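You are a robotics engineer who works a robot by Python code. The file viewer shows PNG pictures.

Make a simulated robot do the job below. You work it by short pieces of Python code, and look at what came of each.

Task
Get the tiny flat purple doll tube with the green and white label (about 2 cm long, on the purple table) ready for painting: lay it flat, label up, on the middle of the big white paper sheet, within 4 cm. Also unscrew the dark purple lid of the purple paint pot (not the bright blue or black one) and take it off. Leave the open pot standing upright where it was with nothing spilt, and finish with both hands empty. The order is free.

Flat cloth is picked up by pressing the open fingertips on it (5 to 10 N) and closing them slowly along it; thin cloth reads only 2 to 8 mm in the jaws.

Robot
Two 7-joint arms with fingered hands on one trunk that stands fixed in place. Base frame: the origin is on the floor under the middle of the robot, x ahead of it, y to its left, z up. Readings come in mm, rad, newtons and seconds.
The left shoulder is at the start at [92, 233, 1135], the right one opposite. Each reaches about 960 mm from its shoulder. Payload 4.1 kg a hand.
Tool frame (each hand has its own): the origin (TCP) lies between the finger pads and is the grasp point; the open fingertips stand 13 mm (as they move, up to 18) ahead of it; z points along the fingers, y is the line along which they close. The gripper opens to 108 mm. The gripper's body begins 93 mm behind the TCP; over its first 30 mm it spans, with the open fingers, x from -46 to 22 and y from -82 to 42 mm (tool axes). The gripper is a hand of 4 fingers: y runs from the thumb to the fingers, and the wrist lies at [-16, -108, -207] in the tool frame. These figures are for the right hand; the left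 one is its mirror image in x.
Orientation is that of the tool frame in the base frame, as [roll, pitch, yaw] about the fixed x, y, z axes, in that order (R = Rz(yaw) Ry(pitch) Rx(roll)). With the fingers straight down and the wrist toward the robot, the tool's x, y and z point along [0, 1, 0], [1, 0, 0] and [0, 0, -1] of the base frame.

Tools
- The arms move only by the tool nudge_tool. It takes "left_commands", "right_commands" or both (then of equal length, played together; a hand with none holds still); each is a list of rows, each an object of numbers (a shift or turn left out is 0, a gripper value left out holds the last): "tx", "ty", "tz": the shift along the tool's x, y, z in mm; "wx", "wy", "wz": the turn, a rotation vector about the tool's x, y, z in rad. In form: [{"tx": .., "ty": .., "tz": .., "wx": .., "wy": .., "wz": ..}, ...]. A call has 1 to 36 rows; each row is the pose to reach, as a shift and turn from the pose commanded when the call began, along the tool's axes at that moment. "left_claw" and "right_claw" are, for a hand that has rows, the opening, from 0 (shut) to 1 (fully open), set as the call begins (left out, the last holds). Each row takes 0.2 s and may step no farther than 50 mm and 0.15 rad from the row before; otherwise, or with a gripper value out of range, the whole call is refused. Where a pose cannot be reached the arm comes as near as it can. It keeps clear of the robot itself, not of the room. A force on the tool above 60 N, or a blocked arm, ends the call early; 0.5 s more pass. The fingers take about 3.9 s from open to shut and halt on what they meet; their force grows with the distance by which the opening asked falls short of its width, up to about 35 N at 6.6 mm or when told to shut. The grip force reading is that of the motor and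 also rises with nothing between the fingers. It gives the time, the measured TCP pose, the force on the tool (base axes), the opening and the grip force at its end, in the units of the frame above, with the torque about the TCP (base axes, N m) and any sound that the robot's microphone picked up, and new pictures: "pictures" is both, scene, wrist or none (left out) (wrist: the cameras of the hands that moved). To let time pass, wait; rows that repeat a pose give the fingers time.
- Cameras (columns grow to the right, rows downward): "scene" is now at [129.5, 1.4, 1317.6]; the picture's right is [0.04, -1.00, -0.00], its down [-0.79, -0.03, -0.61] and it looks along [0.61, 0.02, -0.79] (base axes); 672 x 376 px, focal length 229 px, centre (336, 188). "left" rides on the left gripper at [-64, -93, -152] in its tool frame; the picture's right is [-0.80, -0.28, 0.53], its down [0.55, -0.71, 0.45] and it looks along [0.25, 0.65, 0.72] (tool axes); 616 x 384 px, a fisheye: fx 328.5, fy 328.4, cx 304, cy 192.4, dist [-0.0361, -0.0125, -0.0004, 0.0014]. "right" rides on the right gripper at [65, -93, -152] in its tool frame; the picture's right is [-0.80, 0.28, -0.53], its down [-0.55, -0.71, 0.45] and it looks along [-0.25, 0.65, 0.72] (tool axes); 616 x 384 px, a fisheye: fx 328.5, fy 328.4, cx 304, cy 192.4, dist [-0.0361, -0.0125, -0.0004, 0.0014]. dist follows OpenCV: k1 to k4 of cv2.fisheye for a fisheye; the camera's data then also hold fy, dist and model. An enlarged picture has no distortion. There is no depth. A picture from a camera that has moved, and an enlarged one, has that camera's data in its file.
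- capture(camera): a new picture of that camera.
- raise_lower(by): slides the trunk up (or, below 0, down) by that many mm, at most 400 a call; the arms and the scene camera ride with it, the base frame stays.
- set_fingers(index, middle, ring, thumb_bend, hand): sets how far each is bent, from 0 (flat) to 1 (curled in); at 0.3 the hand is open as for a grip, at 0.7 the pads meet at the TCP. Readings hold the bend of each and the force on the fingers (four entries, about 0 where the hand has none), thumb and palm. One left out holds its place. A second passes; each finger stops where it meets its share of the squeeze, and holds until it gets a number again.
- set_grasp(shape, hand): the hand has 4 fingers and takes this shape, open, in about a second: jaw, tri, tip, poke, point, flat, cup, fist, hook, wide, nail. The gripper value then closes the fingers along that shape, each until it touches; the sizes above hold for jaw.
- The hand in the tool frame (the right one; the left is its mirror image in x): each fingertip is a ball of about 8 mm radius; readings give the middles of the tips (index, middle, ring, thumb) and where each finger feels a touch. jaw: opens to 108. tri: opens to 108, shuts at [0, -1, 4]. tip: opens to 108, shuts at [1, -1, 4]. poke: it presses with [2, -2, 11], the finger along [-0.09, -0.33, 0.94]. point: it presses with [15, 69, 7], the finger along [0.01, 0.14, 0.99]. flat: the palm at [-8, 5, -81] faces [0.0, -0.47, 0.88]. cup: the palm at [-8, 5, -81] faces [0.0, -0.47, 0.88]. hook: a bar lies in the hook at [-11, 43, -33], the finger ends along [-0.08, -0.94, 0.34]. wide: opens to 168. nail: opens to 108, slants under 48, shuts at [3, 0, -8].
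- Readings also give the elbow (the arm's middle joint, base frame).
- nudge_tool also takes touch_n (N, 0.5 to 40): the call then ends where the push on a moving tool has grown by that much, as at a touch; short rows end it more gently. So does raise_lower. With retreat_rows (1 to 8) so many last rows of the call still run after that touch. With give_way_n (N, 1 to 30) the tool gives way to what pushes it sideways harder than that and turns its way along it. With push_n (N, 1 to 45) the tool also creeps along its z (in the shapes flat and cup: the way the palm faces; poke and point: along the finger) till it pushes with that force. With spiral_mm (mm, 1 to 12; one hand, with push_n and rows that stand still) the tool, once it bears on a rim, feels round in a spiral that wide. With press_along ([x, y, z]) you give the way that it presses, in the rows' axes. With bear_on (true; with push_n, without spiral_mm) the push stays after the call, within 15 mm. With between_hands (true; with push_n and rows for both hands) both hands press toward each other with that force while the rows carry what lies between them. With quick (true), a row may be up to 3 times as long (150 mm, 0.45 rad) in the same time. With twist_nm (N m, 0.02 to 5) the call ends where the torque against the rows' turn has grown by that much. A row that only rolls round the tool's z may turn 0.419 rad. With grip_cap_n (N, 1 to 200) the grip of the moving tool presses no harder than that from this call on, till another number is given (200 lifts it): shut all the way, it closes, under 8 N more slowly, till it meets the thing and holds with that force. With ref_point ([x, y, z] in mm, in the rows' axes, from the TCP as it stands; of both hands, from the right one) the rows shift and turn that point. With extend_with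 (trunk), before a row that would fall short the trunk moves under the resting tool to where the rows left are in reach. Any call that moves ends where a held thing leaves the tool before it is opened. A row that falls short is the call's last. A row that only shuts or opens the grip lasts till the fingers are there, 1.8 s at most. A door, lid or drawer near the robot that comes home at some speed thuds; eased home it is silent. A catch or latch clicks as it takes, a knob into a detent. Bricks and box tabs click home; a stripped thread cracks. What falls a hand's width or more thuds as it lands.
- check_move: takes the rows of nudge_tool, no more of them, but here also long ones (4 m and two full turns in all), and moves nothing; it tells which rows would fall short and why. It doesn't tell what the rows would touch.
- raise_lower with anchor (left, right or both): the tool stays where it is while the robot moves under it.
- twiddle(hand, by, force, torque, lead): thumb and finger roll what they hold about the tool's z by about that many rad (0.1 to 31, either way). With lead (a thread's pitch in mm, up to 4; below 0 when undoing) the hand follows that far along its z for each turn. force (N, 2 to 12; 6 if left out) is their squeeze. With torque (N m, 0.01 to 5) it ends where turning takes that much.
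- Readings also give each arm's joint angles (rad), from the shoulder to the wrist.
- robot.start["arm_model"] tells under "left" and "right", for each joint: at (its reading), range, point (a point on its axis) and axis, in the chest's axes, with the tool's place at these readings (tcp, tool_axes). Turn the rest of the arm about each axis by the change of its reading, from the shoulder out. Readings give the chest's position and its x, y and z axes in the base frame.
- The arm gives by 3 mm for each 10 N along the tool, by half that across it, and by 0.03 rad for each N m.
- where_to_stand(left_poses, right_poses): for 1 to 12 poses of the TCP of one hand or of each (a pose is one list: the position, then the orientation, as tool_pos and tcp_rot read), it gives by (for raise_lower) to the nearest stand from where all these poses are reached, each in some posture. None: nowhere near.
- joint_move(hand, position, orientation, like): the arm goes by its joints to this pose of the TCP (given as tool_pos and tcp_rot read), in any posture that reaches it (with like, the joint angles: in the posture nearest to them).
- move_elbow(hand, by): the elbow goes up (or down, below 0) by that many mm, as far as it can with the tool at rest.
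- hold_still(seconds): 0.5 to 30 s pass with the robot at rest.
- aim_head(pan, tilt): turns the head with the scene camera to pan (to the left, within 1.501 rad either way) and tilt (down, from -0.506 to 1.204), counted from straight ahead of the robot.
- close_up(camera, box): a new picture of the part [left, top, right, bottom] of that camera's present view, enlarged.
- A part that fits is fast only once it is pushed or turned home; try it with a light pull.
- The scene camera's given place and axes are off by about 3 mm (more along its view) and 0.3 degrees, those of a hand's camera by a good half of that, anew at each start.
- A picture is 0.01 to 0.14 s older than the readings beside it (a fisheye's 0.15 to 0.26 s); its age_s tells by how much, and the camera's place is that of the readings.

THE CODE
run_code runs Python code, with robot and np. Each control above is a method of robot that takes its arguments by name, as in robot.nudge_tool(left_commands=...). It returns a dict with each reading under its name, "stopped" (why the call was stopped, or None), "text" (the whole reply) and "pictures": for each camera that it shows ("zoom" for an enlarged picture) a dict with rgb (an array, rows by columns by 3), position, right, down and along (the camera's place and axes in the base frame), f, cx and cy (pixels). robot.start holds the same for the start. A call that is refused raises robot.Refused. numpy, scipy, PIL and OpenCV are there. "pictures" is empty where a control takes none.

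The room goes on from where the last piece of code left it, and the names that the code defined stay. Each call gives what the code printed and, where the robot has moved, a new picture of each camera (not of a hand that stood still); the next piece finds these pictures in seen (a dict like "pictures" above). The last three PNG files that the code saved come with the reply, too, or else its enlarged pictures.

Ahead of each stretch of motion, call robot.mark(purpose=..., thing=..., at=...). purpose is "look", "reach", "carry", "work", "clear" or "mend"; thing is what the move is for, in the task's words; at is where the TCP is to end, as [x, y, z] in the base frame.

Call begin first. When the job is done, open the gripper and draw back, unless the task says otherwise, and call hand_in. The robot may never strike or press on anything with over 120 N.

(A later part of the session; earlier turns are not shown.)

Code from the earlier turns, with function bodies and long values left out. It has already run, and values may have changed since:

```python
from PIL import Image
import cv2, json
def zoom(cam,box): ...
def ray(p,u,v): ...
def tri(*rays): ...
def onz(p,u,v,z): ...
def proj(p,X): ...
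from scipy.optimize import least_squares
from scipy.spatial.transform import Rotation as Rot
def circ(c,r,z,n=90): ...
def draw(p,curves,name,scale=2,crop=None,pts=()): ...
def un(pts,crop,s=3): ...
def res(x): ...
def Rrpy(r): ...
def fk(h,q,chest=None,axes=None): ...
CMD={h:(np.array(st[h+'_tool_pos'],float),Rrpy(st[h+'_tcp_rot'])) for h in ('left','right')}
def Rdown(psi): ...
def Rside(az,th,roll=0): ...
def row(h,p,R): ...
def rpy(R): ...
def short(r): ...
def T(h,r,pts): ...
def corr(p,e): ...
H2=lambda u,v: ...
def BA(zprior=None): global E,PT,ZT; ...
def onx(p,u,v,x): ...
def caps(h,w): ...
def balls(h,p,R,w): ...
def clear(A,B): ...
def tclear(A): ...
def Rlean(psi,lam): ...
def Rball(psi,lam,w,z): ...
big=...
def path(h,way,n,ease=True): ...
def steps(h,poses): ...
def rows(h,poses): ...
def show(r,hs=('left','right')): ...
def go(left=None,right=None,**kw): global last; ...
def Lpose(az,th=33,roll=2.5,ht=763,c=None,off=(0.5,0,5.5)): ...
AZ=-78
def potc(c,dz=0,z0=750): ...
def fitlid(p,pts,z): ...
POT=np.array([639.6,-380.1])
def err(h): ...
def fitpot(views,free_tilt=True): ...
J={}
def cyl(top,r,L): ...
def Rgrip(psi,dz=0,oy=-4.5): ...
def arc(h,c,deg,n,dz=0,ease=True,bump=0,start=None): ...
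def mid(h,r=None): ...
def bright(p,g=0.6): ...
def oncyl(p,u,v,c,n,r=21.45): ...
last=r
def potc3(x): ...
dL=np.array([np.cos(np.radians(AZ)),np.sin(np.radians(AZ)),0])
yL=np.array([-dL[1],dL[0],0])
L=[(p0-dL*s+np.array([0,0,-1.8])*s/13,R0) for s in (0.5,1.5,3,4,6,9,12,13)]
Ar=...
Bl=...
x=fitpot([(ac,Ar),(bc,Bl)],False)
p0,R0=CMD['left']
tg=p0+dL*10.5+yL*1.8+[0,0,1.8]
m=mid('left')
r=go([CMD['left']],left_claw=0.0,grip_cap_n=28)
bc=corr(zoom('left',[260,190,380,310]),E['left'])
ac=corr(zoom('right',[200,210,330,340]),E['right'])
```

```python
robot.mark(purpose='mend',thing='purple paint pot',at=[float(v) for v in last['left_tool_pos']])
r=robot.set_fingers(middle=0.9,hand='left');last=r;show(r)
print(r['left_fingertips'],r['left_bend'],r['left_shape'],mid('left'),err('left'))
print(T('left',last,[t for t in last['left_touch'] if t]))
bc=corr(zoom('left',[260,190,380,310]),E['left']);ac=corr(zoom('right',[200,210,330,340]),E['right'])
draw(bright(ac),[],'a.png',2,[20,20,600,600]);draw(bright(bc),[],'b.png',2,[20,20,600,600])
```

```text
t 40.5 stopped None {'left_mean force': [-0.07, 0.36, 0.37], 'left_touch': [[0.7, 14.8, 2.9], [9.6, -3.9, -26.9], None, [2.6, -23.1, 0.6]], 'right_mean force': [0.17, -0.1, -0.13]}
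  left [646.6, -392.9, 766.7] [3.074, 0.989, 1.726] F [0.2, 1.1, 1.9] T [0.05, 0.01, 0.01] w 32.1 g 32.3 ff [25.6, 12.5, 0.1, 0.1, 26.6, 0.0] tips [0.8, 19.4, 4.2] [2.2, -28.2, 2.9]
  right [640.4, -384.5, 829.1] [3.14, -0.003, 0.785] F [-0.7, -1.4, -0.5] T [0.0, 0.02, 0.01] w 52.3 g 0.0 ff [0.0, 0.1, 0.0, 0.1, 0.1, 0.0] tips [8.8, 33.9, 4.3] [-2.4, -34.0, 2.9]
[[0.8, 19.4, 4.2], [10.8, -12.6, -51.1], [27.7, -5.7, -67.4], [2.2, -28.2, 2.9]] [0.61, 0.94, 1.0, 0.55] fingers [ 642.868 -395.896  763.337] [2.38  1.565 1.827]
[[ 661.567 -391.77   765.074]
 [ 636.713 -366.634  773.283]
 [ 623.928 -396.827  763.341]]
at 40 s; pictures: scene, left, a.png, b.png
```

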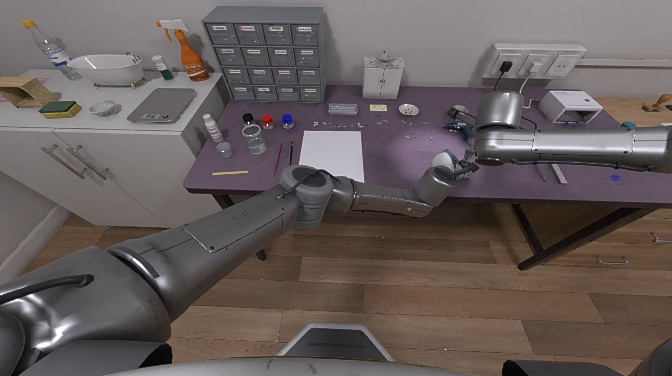

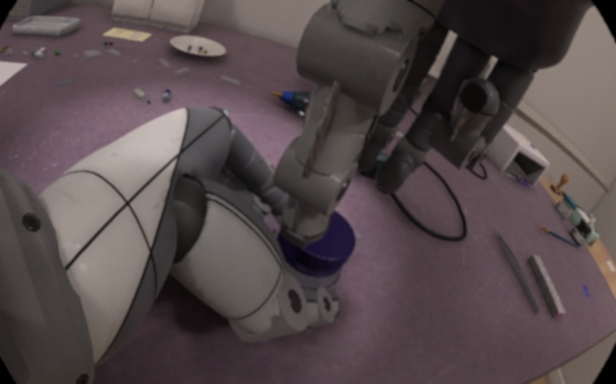

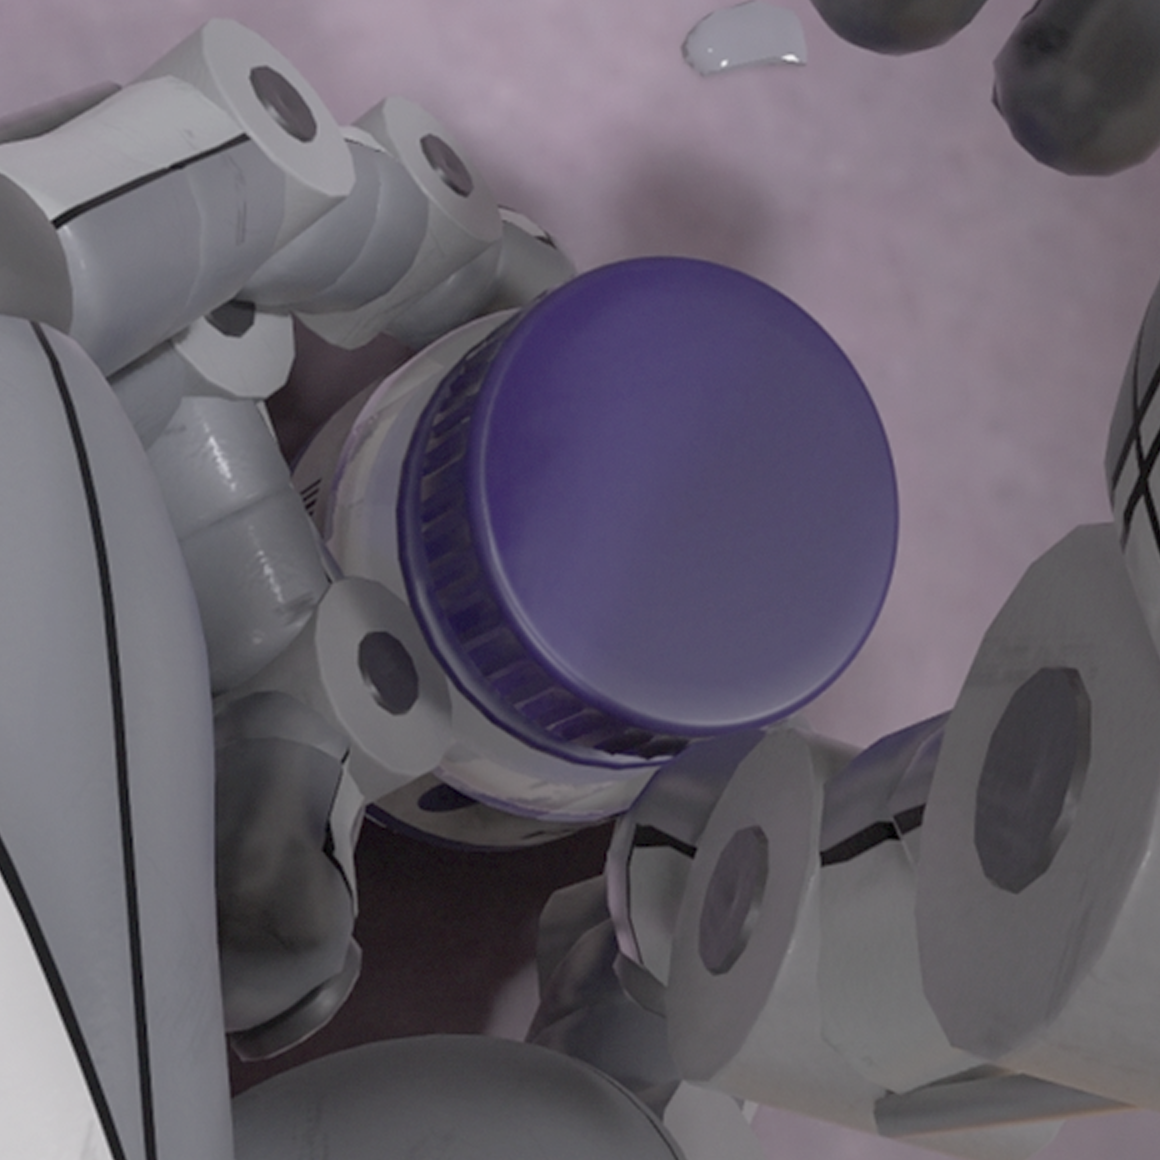

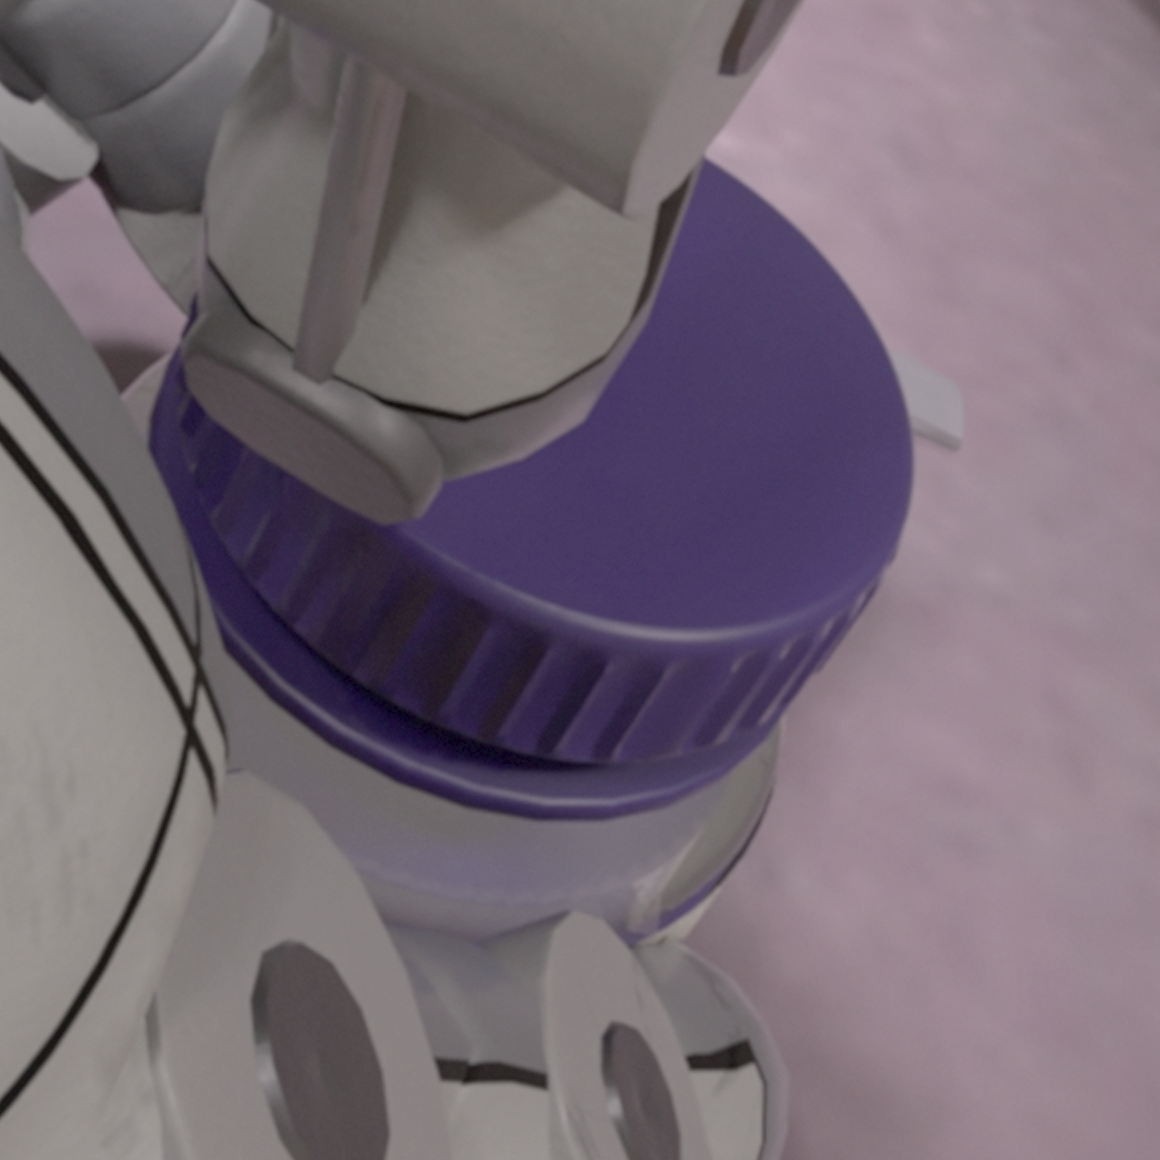

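```python
Ar={'top':un([(665,256),(570,280),(495,365),(468,470),(495,590),(580,690),(700,731),(810,700),(875,620),(898,515),(865,390),(780,290)],(20,20),2),
    'lb':un([(415,520),(440,630),(510,715),(600,752)],(20,20),2),
    'lt':un([(323,510),(350,415),(430,342),(460,788),(560,820)],(20,20),2)}
Bl={'top':un([(710,161),(810,240),(882,340),(913,460),(880,575),(760,640),(620,640),(480,585)],(20,20),2),
    'lb':un([(190,470),(250,575),(350,675),(470,738),(600,765),(720,745)],(20,20),2),
    'lt':un([(680,912),(740,850),(770,780)],(20,20),2)}
fitpot([(ac,Ar),(bc,Bl)]);x=fitpot([(ac,Ar),(bc,Bl)],False)
print('drip',oncyl(ac,*un([(418,803)],(20,20),2)[0],x[:3],[0,0,1]))
for z in (793,794,795): fitlid(ac,Ar['top'],z)
pt=np.array(last['left_tool_pos']);Rt=Rrpy(last['left_tcp_rot'])
for n,(p,uv,xx) in dict(idip=(ac,(447,163),-8),ipip=(ac,(283,103),-13.5),mdip=(ac,(387,672),2.5),tip=(bc,(639,1088),-8.5),tmcp=(bc,(319,1080),-11.5)).items():
    J[n]=onx(p,*un([uv],(20,20),2)[0],xx);W=pt+Rt@J[n];d=W[:2]-x[:2];print(n,J[n],W,np.linalg.norm(d),np.degrees(np.arctan2(d[1],d[0])))
```

```text
[ 642.48  -386.19   794.584   -0.031    0.038   18.693] 0.4220248304117486
[ 642.633 -386.405  794.523   -0.       0.      19.061] 0.531120719445062
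drip (np.float64(129.93747297146058), np.float64(-29.39428811048515))
lid [ 642.844 -387.01    18.887] 0.19188175826970016
lid [ 642.725 -386.398   18.786] 0.19085550363482653
lid [ 642.605 -385.786   18.685] 0.18982924899990888
idip [-8.    31.648 -9.066] [ 676.426 -383.226  779.529] 33.94256744953455 5.373949489524092
ipip [-13.5    38.458 -39.287] [ 677.637 -360.209  800.946] 43.720376307240244 36.80975376782806
mdip [  2.5    -1.516 -36.924] [ 637.685 -361.838  784.799] 25.060560009547846 101.38734276642857
tip [ -8.5   -37.326 -20.566] [ 606.832 -388.63   783.692] 35.869802660730855 -176.44332570645642
tmcp [-11.5   -45.656 -55.058] [ 592.202 -363.962  804.8  ] 55.1990214962906 156.0101904623093
at 40 s; pictures: none, as the robot has not moved
```

```python
LID=np.array([642.5,-386.1,790.8])
def mk(C,p,R):
    P=[];Rr=[];N=[]
    for n,a,b,r in C:
        a,b=np.array(a,float),np.array(b,float)
        for t in np.linspace(0,1,int(np.linalg.norm(a-b)/2)+1): P.append(a+t*(b-a));Rr.append(r);N.append(n)
    return p+np.array(P)@R.T,np.array(Rr),N
def leftC():
    ft=np.array(last['left_fingertips']);X=np.array([1,0,0])
    i1,i2,m1,t1,t2=J['idip']+7.5*X,J['ipip']+9*X,J['mdip']+7.5*X,J['tip']+10*X,J['tmcp']+12*X
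    return [('itip',ft[0],i1,7.5),('imid',i1,i2,8),('iprox',i2,(-9,32,-82),9.5),('mmid',m1,(11,27,-33),7.5),('mtip',m1,ft[1],7.5),('ttip',ft[3],t1,8.5),('tmid',t1,t2,9.5),('tmeta',t2*0.7+np.array([-3,-28,-98])*0.3,(-3,-28,-98),19)]
def rightC(g):
    # lid centre at tool (0,-3); g = gap of each finger to the lid
    ty=-3-18.5-6-g;fy=-3+22.5+g
    return [('ttip',(-1.5,ty,2.8),(-1.5,ty-7,-18),8.5),('tnail',(-7,ty-3.5,10.5),(4,ty-3.5,10.5),1.5),('tnail',(-7,ty-7,8.5),(4,ty-7,8.5),1.5),('tmid',(-1.5,ty-7,-18),(0,-44,-53),9.5),
            ('itip',(8.8,fy,4),(9,fy+10,-9),7.5),('imid',(9,fy+10,-9),(9,fy+17,-38),8),('mtip',(-8.8,fy,4),(-9,fy+11,-9),7.5),('mmid',(-9,fy+11,-9),(-10,fy+22,-38),8)]
AL=mk(leftC(),pt,Rt);AB=balls('left',pt,Rt,40)
def Rtri(psi,dz=0,oy=-3,ox=-0.6):
    R=Rdown(psi);return LID+[0,0,dz]-R@[ox,oy,3.5],R
for psi in range(-90,61,5):
    print(psi,'closed',clear(AL,mk(rightC(0),*Rtri(psi))),'open',clear(AL,mk(rightC(4),*Rtri(psi))),'open+4',clear(AL,mk(rightC(4),*Rtri(psi,4)))[0],'big',clear(AB,big(balls('right',*Rtri(psi),45)))[:2])
```

```text
-90 closed (-4.2, 'mtip', 'tnail') open (-4.4, 'mtip', 'tnail') open+4 -1.1 big (6.8, 'palm1')
-85 closed (-4.1, 'mtip', 'tnail') open (-5.8, 'mtip', 'tnail') open+4 -2.2 big (7.5, 'palm1')
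-80 closed (-4.0, 'mtip', 'tnail') open (-5.9, 'mtip', 'tnail') open+4 -2.4 big (8.6, 'palm1')
-75 closed (-3.9, 'mtip', 'tnail') open (-5.7, 'mtip', 'tnail') open+4 -2.2 big (9.8, 'palm1')
-70 closed (-3.9, 'mtip', 'tnail') open (-5.6, 'mtip', 'tnail') open+4 -2.2 big (11.2, 'palm1')
-65 closed (-4.0, 'mtip', 'tnail') open (-5.8, 'mtip', 'tnail') open+4 -2.2 big (12.6, 'tmeta')
-60 closed (-3.7, 'mtip', 'tnail') open (-5.6, 'mtip', 'tnail') open+4 -2.3 big (11.8, 'tmeta')
-55 closed (-2.5, 'mtip', 'tnail') open (-4.4, 'mtip', 'tnail') open+4 -1.7 big (11.4, 'tmeta')
-50 closed (-0.7, 'mtip', 'tnail') open (-2.2, 'mtip', 'tnail') open+4 -0.2 big (11.3, 'tmeta')
-45 closed (1.6, 'mtip', 'tnail') open (0.5, 'tmeta', 'tmid') open+4 1.9 big (11.0, 'cam')
-40 closed (3.3, 'tmid', 'tnail') open (0.3, 'tmeta', 'tmid') open+4 1.8 big (10.7, 'cam')
-35 closed (1.6, 'tmid', 'tnail') open (-0.8, 'tmid', 'tnail') open+4 0.9 big (11.4, 'cam')
-30 closed (0.3, 'tmid', 'tnail') open (-2.4, 'tmid', 'tnail') open+4 -0.1 big (12.9, 'cam')
-25 closed (-0.4, 'tmid', 'tnail') open (-3.3, 'tmid', 'tnail') open+4 -0.4 big (15.0, 'tmeta')
-20 closed (-0.5, 'tmid', 'tnail') open (-3.1, 'tmid', 'tnail') open+4 -0.1 big (16.4, 'tmeta')
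-15 closed (-0.2, 'tmid', 'tnail') open (-3.0, 'tmid', 'tnail') open+4 -0.0 big (17.9, 'tmeta')
-10 closed (-0.1, 'tmid', 'tnail') open (-3.0, 'tmid', 'tnail') open+4 -0.2 big (13.7, 'cam')
-5 closed (-0.2, 'tmid', 'tnail') open (-3.1, 'tmid', 'tnail') open+4 -0.1 big (7.9, 'cam')
0 closed (-0.3, 'tmid', 'tnail') open (-2.6, 'tmid', 'tnail') open+4 0.7 big (3.8, 'cam')
5 closed (0.2, 'tmid', 'tnail') open (-2.6, 'imid', 'itip') open+4 -0.1 big (1.9, 'cam')
10 closed (0.1, 'imid', 'itip') open (-2.8, 'imid', 'itip') open+4 -0.5 big (2.4, 'cam')
15 closed (-0.2, 'iprox', 'imid') open (-3.0, 'imid', 'itip') open+4 -0.6 big (5.2, 'cam')
20 closed (-1.3, 'iprox', 'imid') open (-3.6, 'iprox', 'itip') open+4 -1.5 big (10.1, 'cam')
25 closed (-2.0, 'iprox', 'imid') open (-4.8, 'iprox', 'imid') open+4 -2.2 big (11.4, 'iprox')
30 closed (-2.3, 'iprox', 'imid') open (-5.6, 'iprox', 'imid') open+4 -3.3 big (9.1, 'iprox')
35 closed (-2.1, 'iprox', 'imid') open (-5.8, 'iprox', 'imid') open+4 -3.9 big (6.9, 'iprox')
40 closed (-1.4, 'iprox', 'imid') open (-5.3, 'iprox', 'imid') open+4 -3.8 big (4.9, 'iprox')
45 closed (-0.5, 'iprox', 'mmid') open (-4.1, 'iprox', 'imid') open+4 -3.1 big (3.2, 'iprox')
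50 closed (-1.7, 'iprox', 'mmid') open (-4.7, 'iprox', 'mmid') open+4 -1.9 big (1.7, 'iprox')
55 closed (-2.5, 'iprox', 'mmid') open (-5.8, 'iprox', 'mmid') open+4 -3.3 big (-0.8, 'palm1')
60 closed (-2.9, 'iprox', 'mmid') open (-6.4, 'iprox', 'mmid') open+4 -4.2 big (-3.0, 'palm1')
at 40 s; pictures: none, as the robot has not moved
```

```python
def Rtri(psi,dz=0,oy=-2.3,ox=-0.6,tilt=2.0):
    R=Rdown(psi)@Rot.from_rotvec([np.radians(tilt),0,0]).as_matrix();return LID+[0,0,dz]-R@[ox,oy,3.5],R
LID=np.array([642.5,-386.1,790.6])
p,R=Rtri(-47);print((p+np.array([[8.8,20,4.3],[-2,-27,2.9]])@R.T))
eR=err('right');print(eR)
robot.mark(purpose='reach',thing='dark purple lid',at=[float(v) for v in p])
r=go(right=path('right',[(p+[1,-1,16]-0.5*eR,R),(p-0.5*eR,R)],4),right_claw=0.45,touch_n=3)
print(err('right'),T('right',r,r['right_fingertips'])[[0,1,3]])
tp=T('right',r,r['right_fingertips'])[[0,1,3]]
bc=corr(zoom('left',[240,170,400,320]),E['left']);ac=corr(zoom('right',[210,180,370,340]),E['right'])
draw(bright(ac),potc3(x)[:2],'a.png',2,[20,20,600,600],tp);draw(bright(bc),potc3(x)[:2],'b.png',2,[20,20,600,600],tp)
```

```text
[[ 664.555 -395.968  789.022]
 [ 624.655 -369.017  792.062]]
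[-1.2 -0.4  1.1]
t 42.3 stopped None {'left_touch': [[-0.5, 14.5, 3.4], [9.6, -3.2, -26.1], None, [2.8, -22.8, 1.6]], "right joints allow a turn about the tool's z of": [1.396, -1.222]}
  left [646.5, -392.9, 766.8] [3.074, 0.989, 1.726] F [0.8, 0.0, 2.3] T [0.06, 0.06, -0.02] w 32.2 g 33.1 ff [25.8, 16.1, 0.0, 0.0, 25.5, 0.1] tips [0.8, 19.4, 4.2] [2.2, -28.2, 2.9]
  right [645.2, -386.9, 792.5] [-3.112, -0.004, 0.751] F [0.2, -0.5, -0.7] T [0.0, 0.0, 0.0] w 48.3 g 0.1 ff [0.0, 0.0, 0.1, 0.0, 0.0, 0.0] tips [8.4, 30.6, 4.1] [-2.9, -32.1, 3.1]
[ 0.01   0.361 -0.968] [[ 672.144 -403.425  787.53 ]
 [ 660.101 -416.17   787.427]
 [ 621.129 -365.351  790.34 ]]
at 42 s; pictures: scene, right, a.png, b.png
```

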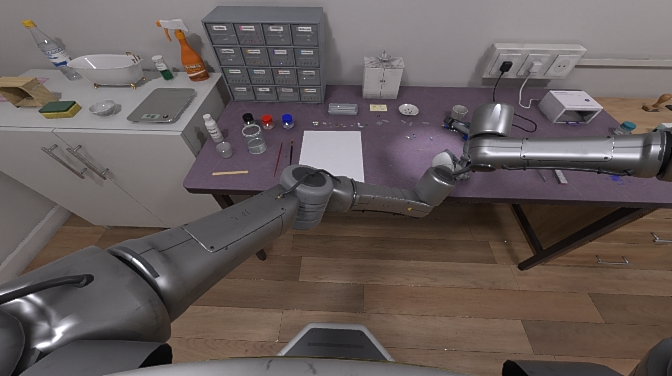

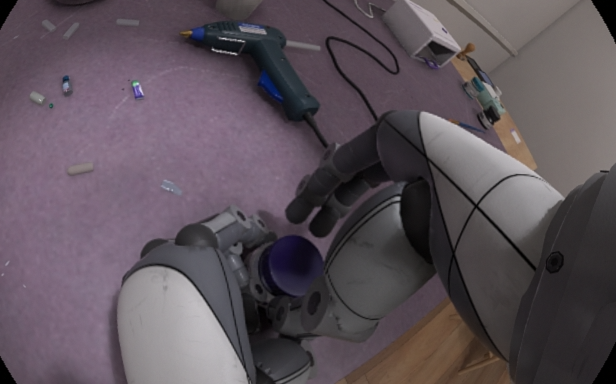

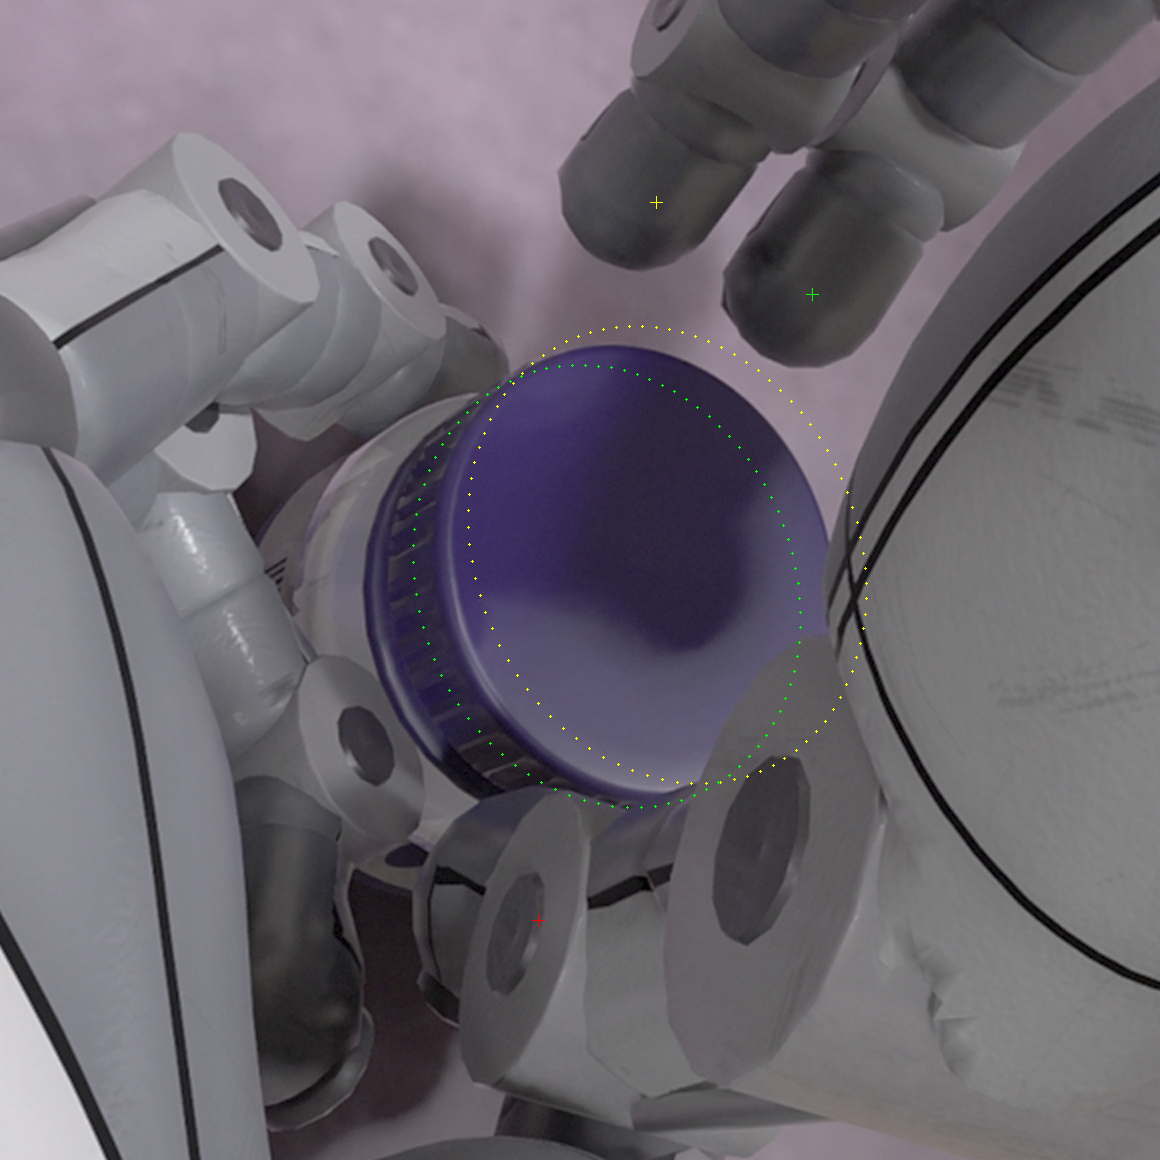

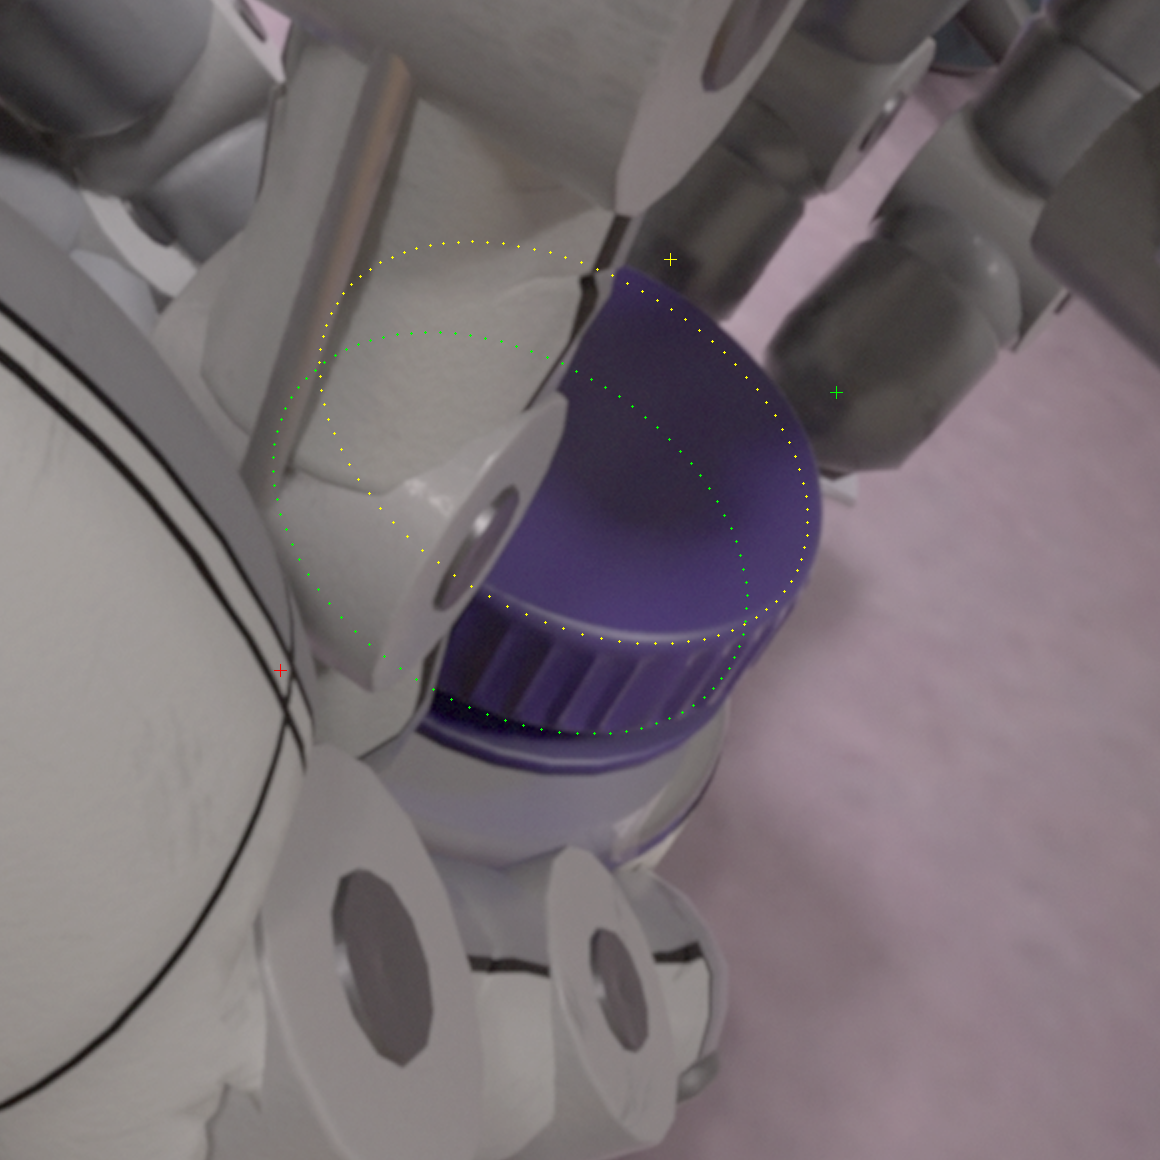

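```python
robot.mark(purpose='work',thing='dark purple lid',at=[float(v) for v in CMD['right'][0]])
p0,R0=CMD['right']
r=go(right=[CMD['right']],right_claw=0.0,grip_cap_n=200)
print(r['right_fingertips'])
def lidc(r):
    ft=np.array(r['right_fingertips']);P=T('right',r,ft[[0,1,3]])
    s=least_squares(lambda c:np.linalg.norm(P[:,:2]-c[:2],axis=1)-c[2]-np.array([0,0,0.3]),[*P.mean(0)[:2],24]).x
    return s
print(lidc(r))
b0=zoom('left',[260,190,380,310])
if min(r['right_finger forces'][0],r['right_finger forces'][1])>5:
    c=lidc(r)[:2]-err('right')[:2]
    r=go(right=arc('right',c,14,4),twist_nm=0.8)
    print(r['right_fingertips'],lidc(r))
b1=zoom('left',[260,190,380,310]);a=zoom('right',[210,180,370,340])
Image.fromarray(np.hstack([bright(q)['rgb'] for q in (b0,b1,a)])).save('a.png')
```

```text
t 45.0 stopped None {'left_mean force': [-0.7, 0.33, 2.83], 'left_touch': [[0.3, 15.8, 2.4], [9.8, -3.2, -25.6], None, [2.7, -23.3, 0.6]], 'right_mean force': [0.36, -0.36, 0.08], 'right_touch': [[8.0, 11.5, 3.8], [-8.1, 13.5, 4.0], None, [-1.7, -22.6, 2.0]], "right joints allow a turn about the tool's z of": [1.396, -1.222]}
  left [646.4, -393.0, 766.7] [3.078, 0.988, 1.729] F [-0.6, -0.6, 2.6] T [0.1, 0.09, -0.01] w 32.2 g 33.0 ff [25.5, 16.5, 0.1, 0.0, 25.3, 0.0] tips [0.8, 19.4, 4.2] [2.2, -28.2, 2.9]
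  right [645.3, -387.2, 792.5] [-3.113, -0.005, 0.752] F [1.4, -0.6, 0.3] T [-0.07, -0.07, -0.03] w 23.4 g 25.0 ff [14.4, 12.2, 0.0, 0.0, 25.8, 0.0] tips [11.4, 15.9, 4.1] [-2.0, -28.3, 2.7]
[[11.4, 15.9, 4.1], [-9.3, 19.2, 3.7], [-26.5, -4.6, -70.9], [-2.0, -28.3, 2.7]]
[ 640.862 -385.898   24.086]
t 46.2 stopped None {'left_touch': [[0.2, 14.0, 2.9], [7.7, -4.4, -27.1], None, [3.1, -24.1, -0.6]], 'right_touch': [[13.7, 9.6, 2.9], [-8.3, 16.8, 3.9], None, [-1.6, -19.5, 1.4]], "right joints allow a turn about the tool's z of": [1.571, -1.047]}
  left [647.5, -391.2, 768.2] [3.077, 0.99, 1.74] F [-0.5, 3.3, 4.3] T [0.07, 0.12, 0.38] w 32.2 g 35.1 ff [23.9, 16.2, 0.1, 0.1, 29.5, 0.0] tips [0.8, 19.4, 4.2] [2.2, -28.2, 2.9]
  right [645.0, -385.4, 793.7] [-3.107, 0.001, 0.982] F [0.8, -2.9, 0.0] T [-0.16, -0.07, -0.38] w 20.7 g 35.2 ff [13.4, 22.4, 0.0, 0.0, 30.3, 0.0] tips [16.9, 12.2, 3.2] [-1.9, -25.7, 2.2]
[[16.9, 12.2, 3.2], [-9.1, 20.1, 4.1], [-26.5, -4.6, -70.9], [-1.9, -25.7, 2.2]] [ 642.337 -385.539   23.326]
at 46 s; pictures: scene, right, a.png
```

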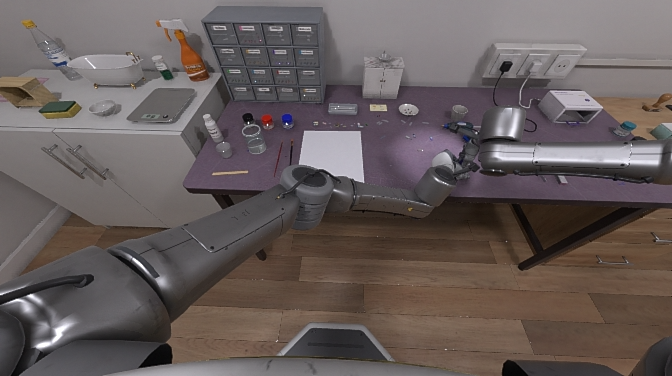

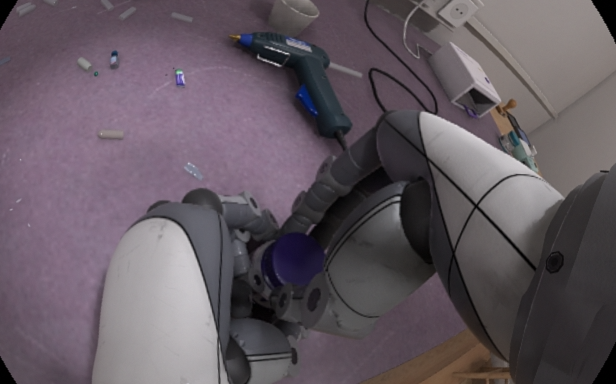

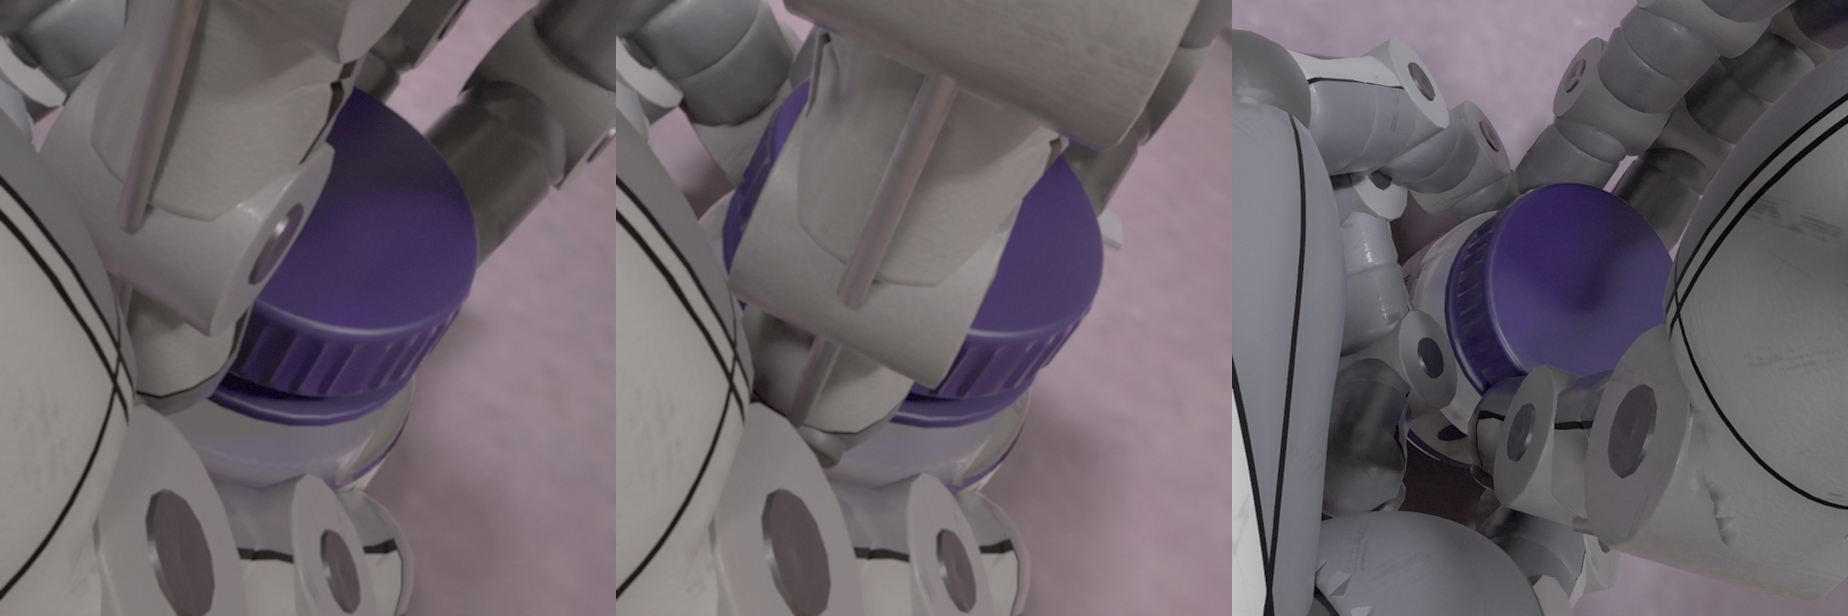

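```python
c=lidc(last)[:2]-err('right')[:2];print(c,err('right'))
r=go(right=arc('right',c,14,4,dz=0.2),twist_nm=0.6)
print(r['right_fingertips'],lidc(r))
b2=zoom('left',[260,190,380,310]);a2=zoom('right',[210,180,370,340])
Image.fromarray(np.hstack([bright(q)['rgb'] for q in (b1,b2,a2)])).save('a.png')
```

```text
[ 642.71  -386.288] [-0.373  0.749  0.232]
t 47.5 stopped None {'left_touch': [[-0.3, 15.0, 3.2], [6.6, -4.5, -26.0], None, [2.8, -24.6, -1.2]], 'right_touch': [[5.7, 11.4, 3.9], [-6.9, 16.0, 4.0], None, [-2.9, -20.5, 3.0]], "right joints allow a turn about the tool's z of": [1.92, -0.698]}
  left [645.8, -392.6, 766.3] [3.07, 0.991, 1.737] F [-2.1, -0.3, 2.4] T [0.01, -0.03, 0.47] w 32.1 g 34.6 ff [24.1, 12.5, 0.1, 0.1, 31.1, 0.1] tips [0.8, 19.4, 4.2] [2.2, -28.2, 2.9]
  right [644.8, -384.8, 794.6] [-3.113, -0.003, 1.224] F [3.3, -0.6, 0.2] T [-0.02, -0.04, -0.45] w 22.1 g 34.9 ff [15.4, 22.4, 0.0, 0.2, 35.1, 0.0] tips [9.5, 15.4, 4.0] [-1.9, -25.7, 2.2]
[[9.5, 15.4, 4.0], [-8.1, 19.8, 4.7], [-26.5, -4.6, -70.9], [-1.9, -25.7, 2.2]] [ 640.689 -387.918   22.775]
at 48 s; pictures: scene, right, a.png
```

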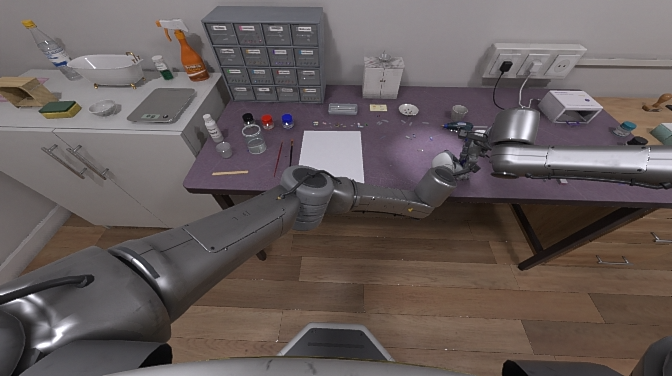

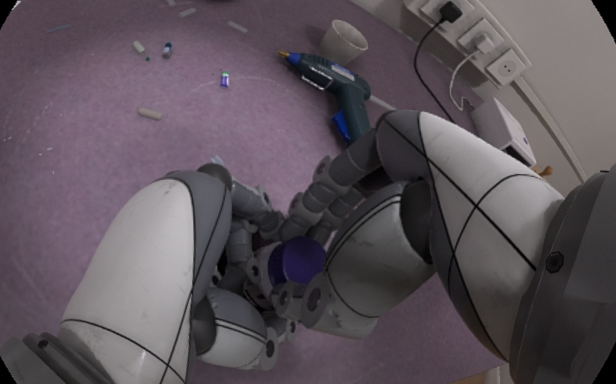

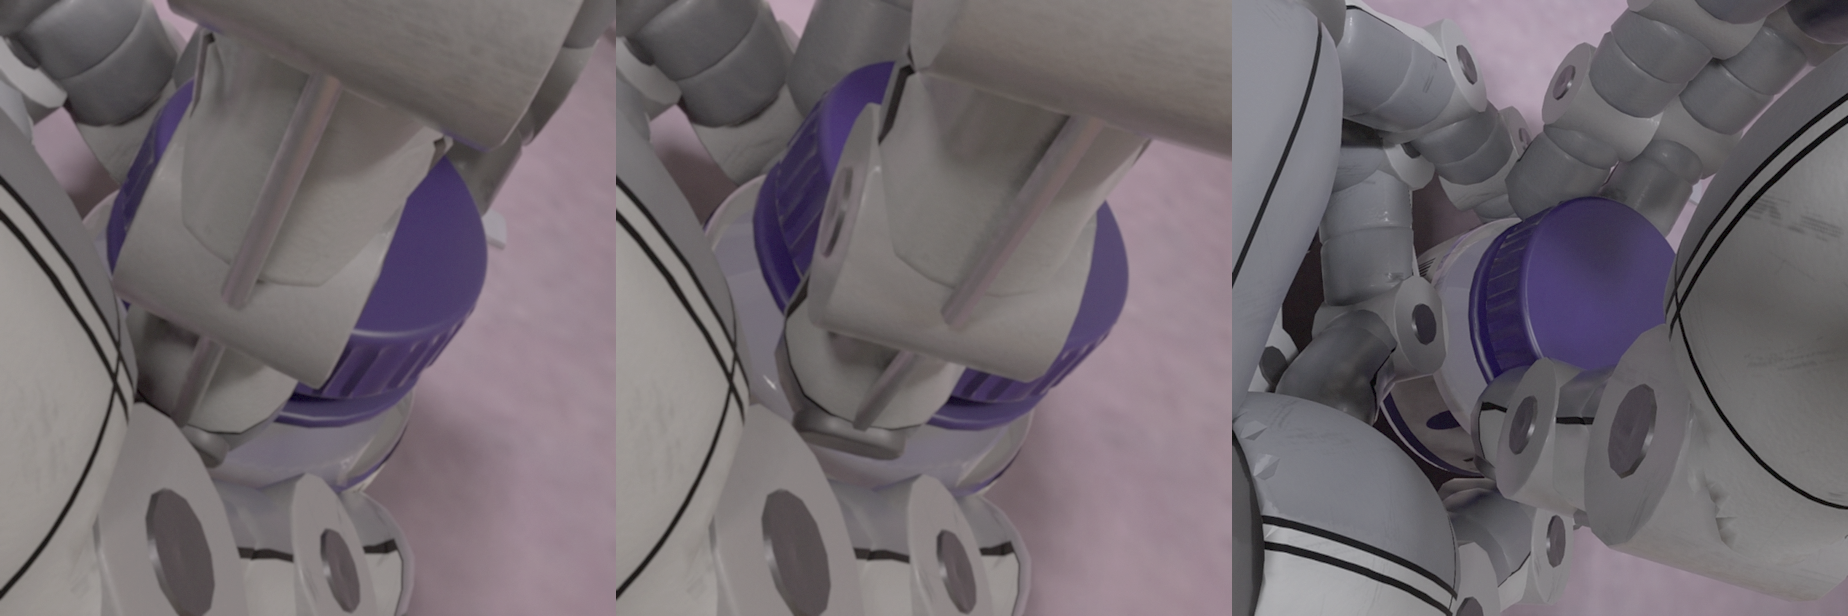

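```python
a2c=corr(a2,E['right']);a1c=corr(a,E['right'])
az_=corr(zoom('right',[240,220,340,320]),E['right']);bz_=corr(zoom('left',[270,195,370,295]),E['left'])
draw(bright(az_),[],'a.png',2,[20,20,600,600],T('right',last,[t for t in last['right_touch'] if t]));draw(bright(bz_),[],'b.png',2,[20,20,600,600])
Image.fromarray(np.hstack([cv2.resize(bright(q,0.5)['rgb'][200:450,250:550],None,fx=2,fy=2,interpolation=cv2.INTER_CUBIC) for q in (b0,b1,b2)])).save('c.png')
print(T('right',last,[t for t in last['right_touch'] if t]),T('left',last,[t for t in last['left_touch'] if t]))
```

```text
[[ 657.354 -383.263  790.393]
 [ 657.393 -396.674  790.124]
 [ 624.464 -380.527  792.179]] [[ 661.102 -391.997  765.39 ]
 [ 635.396 -368.954  774.81 ]
 [ 621.341 -395.625  763.649]]
at 48 s; pictures: a.png, b.png, c.png
```

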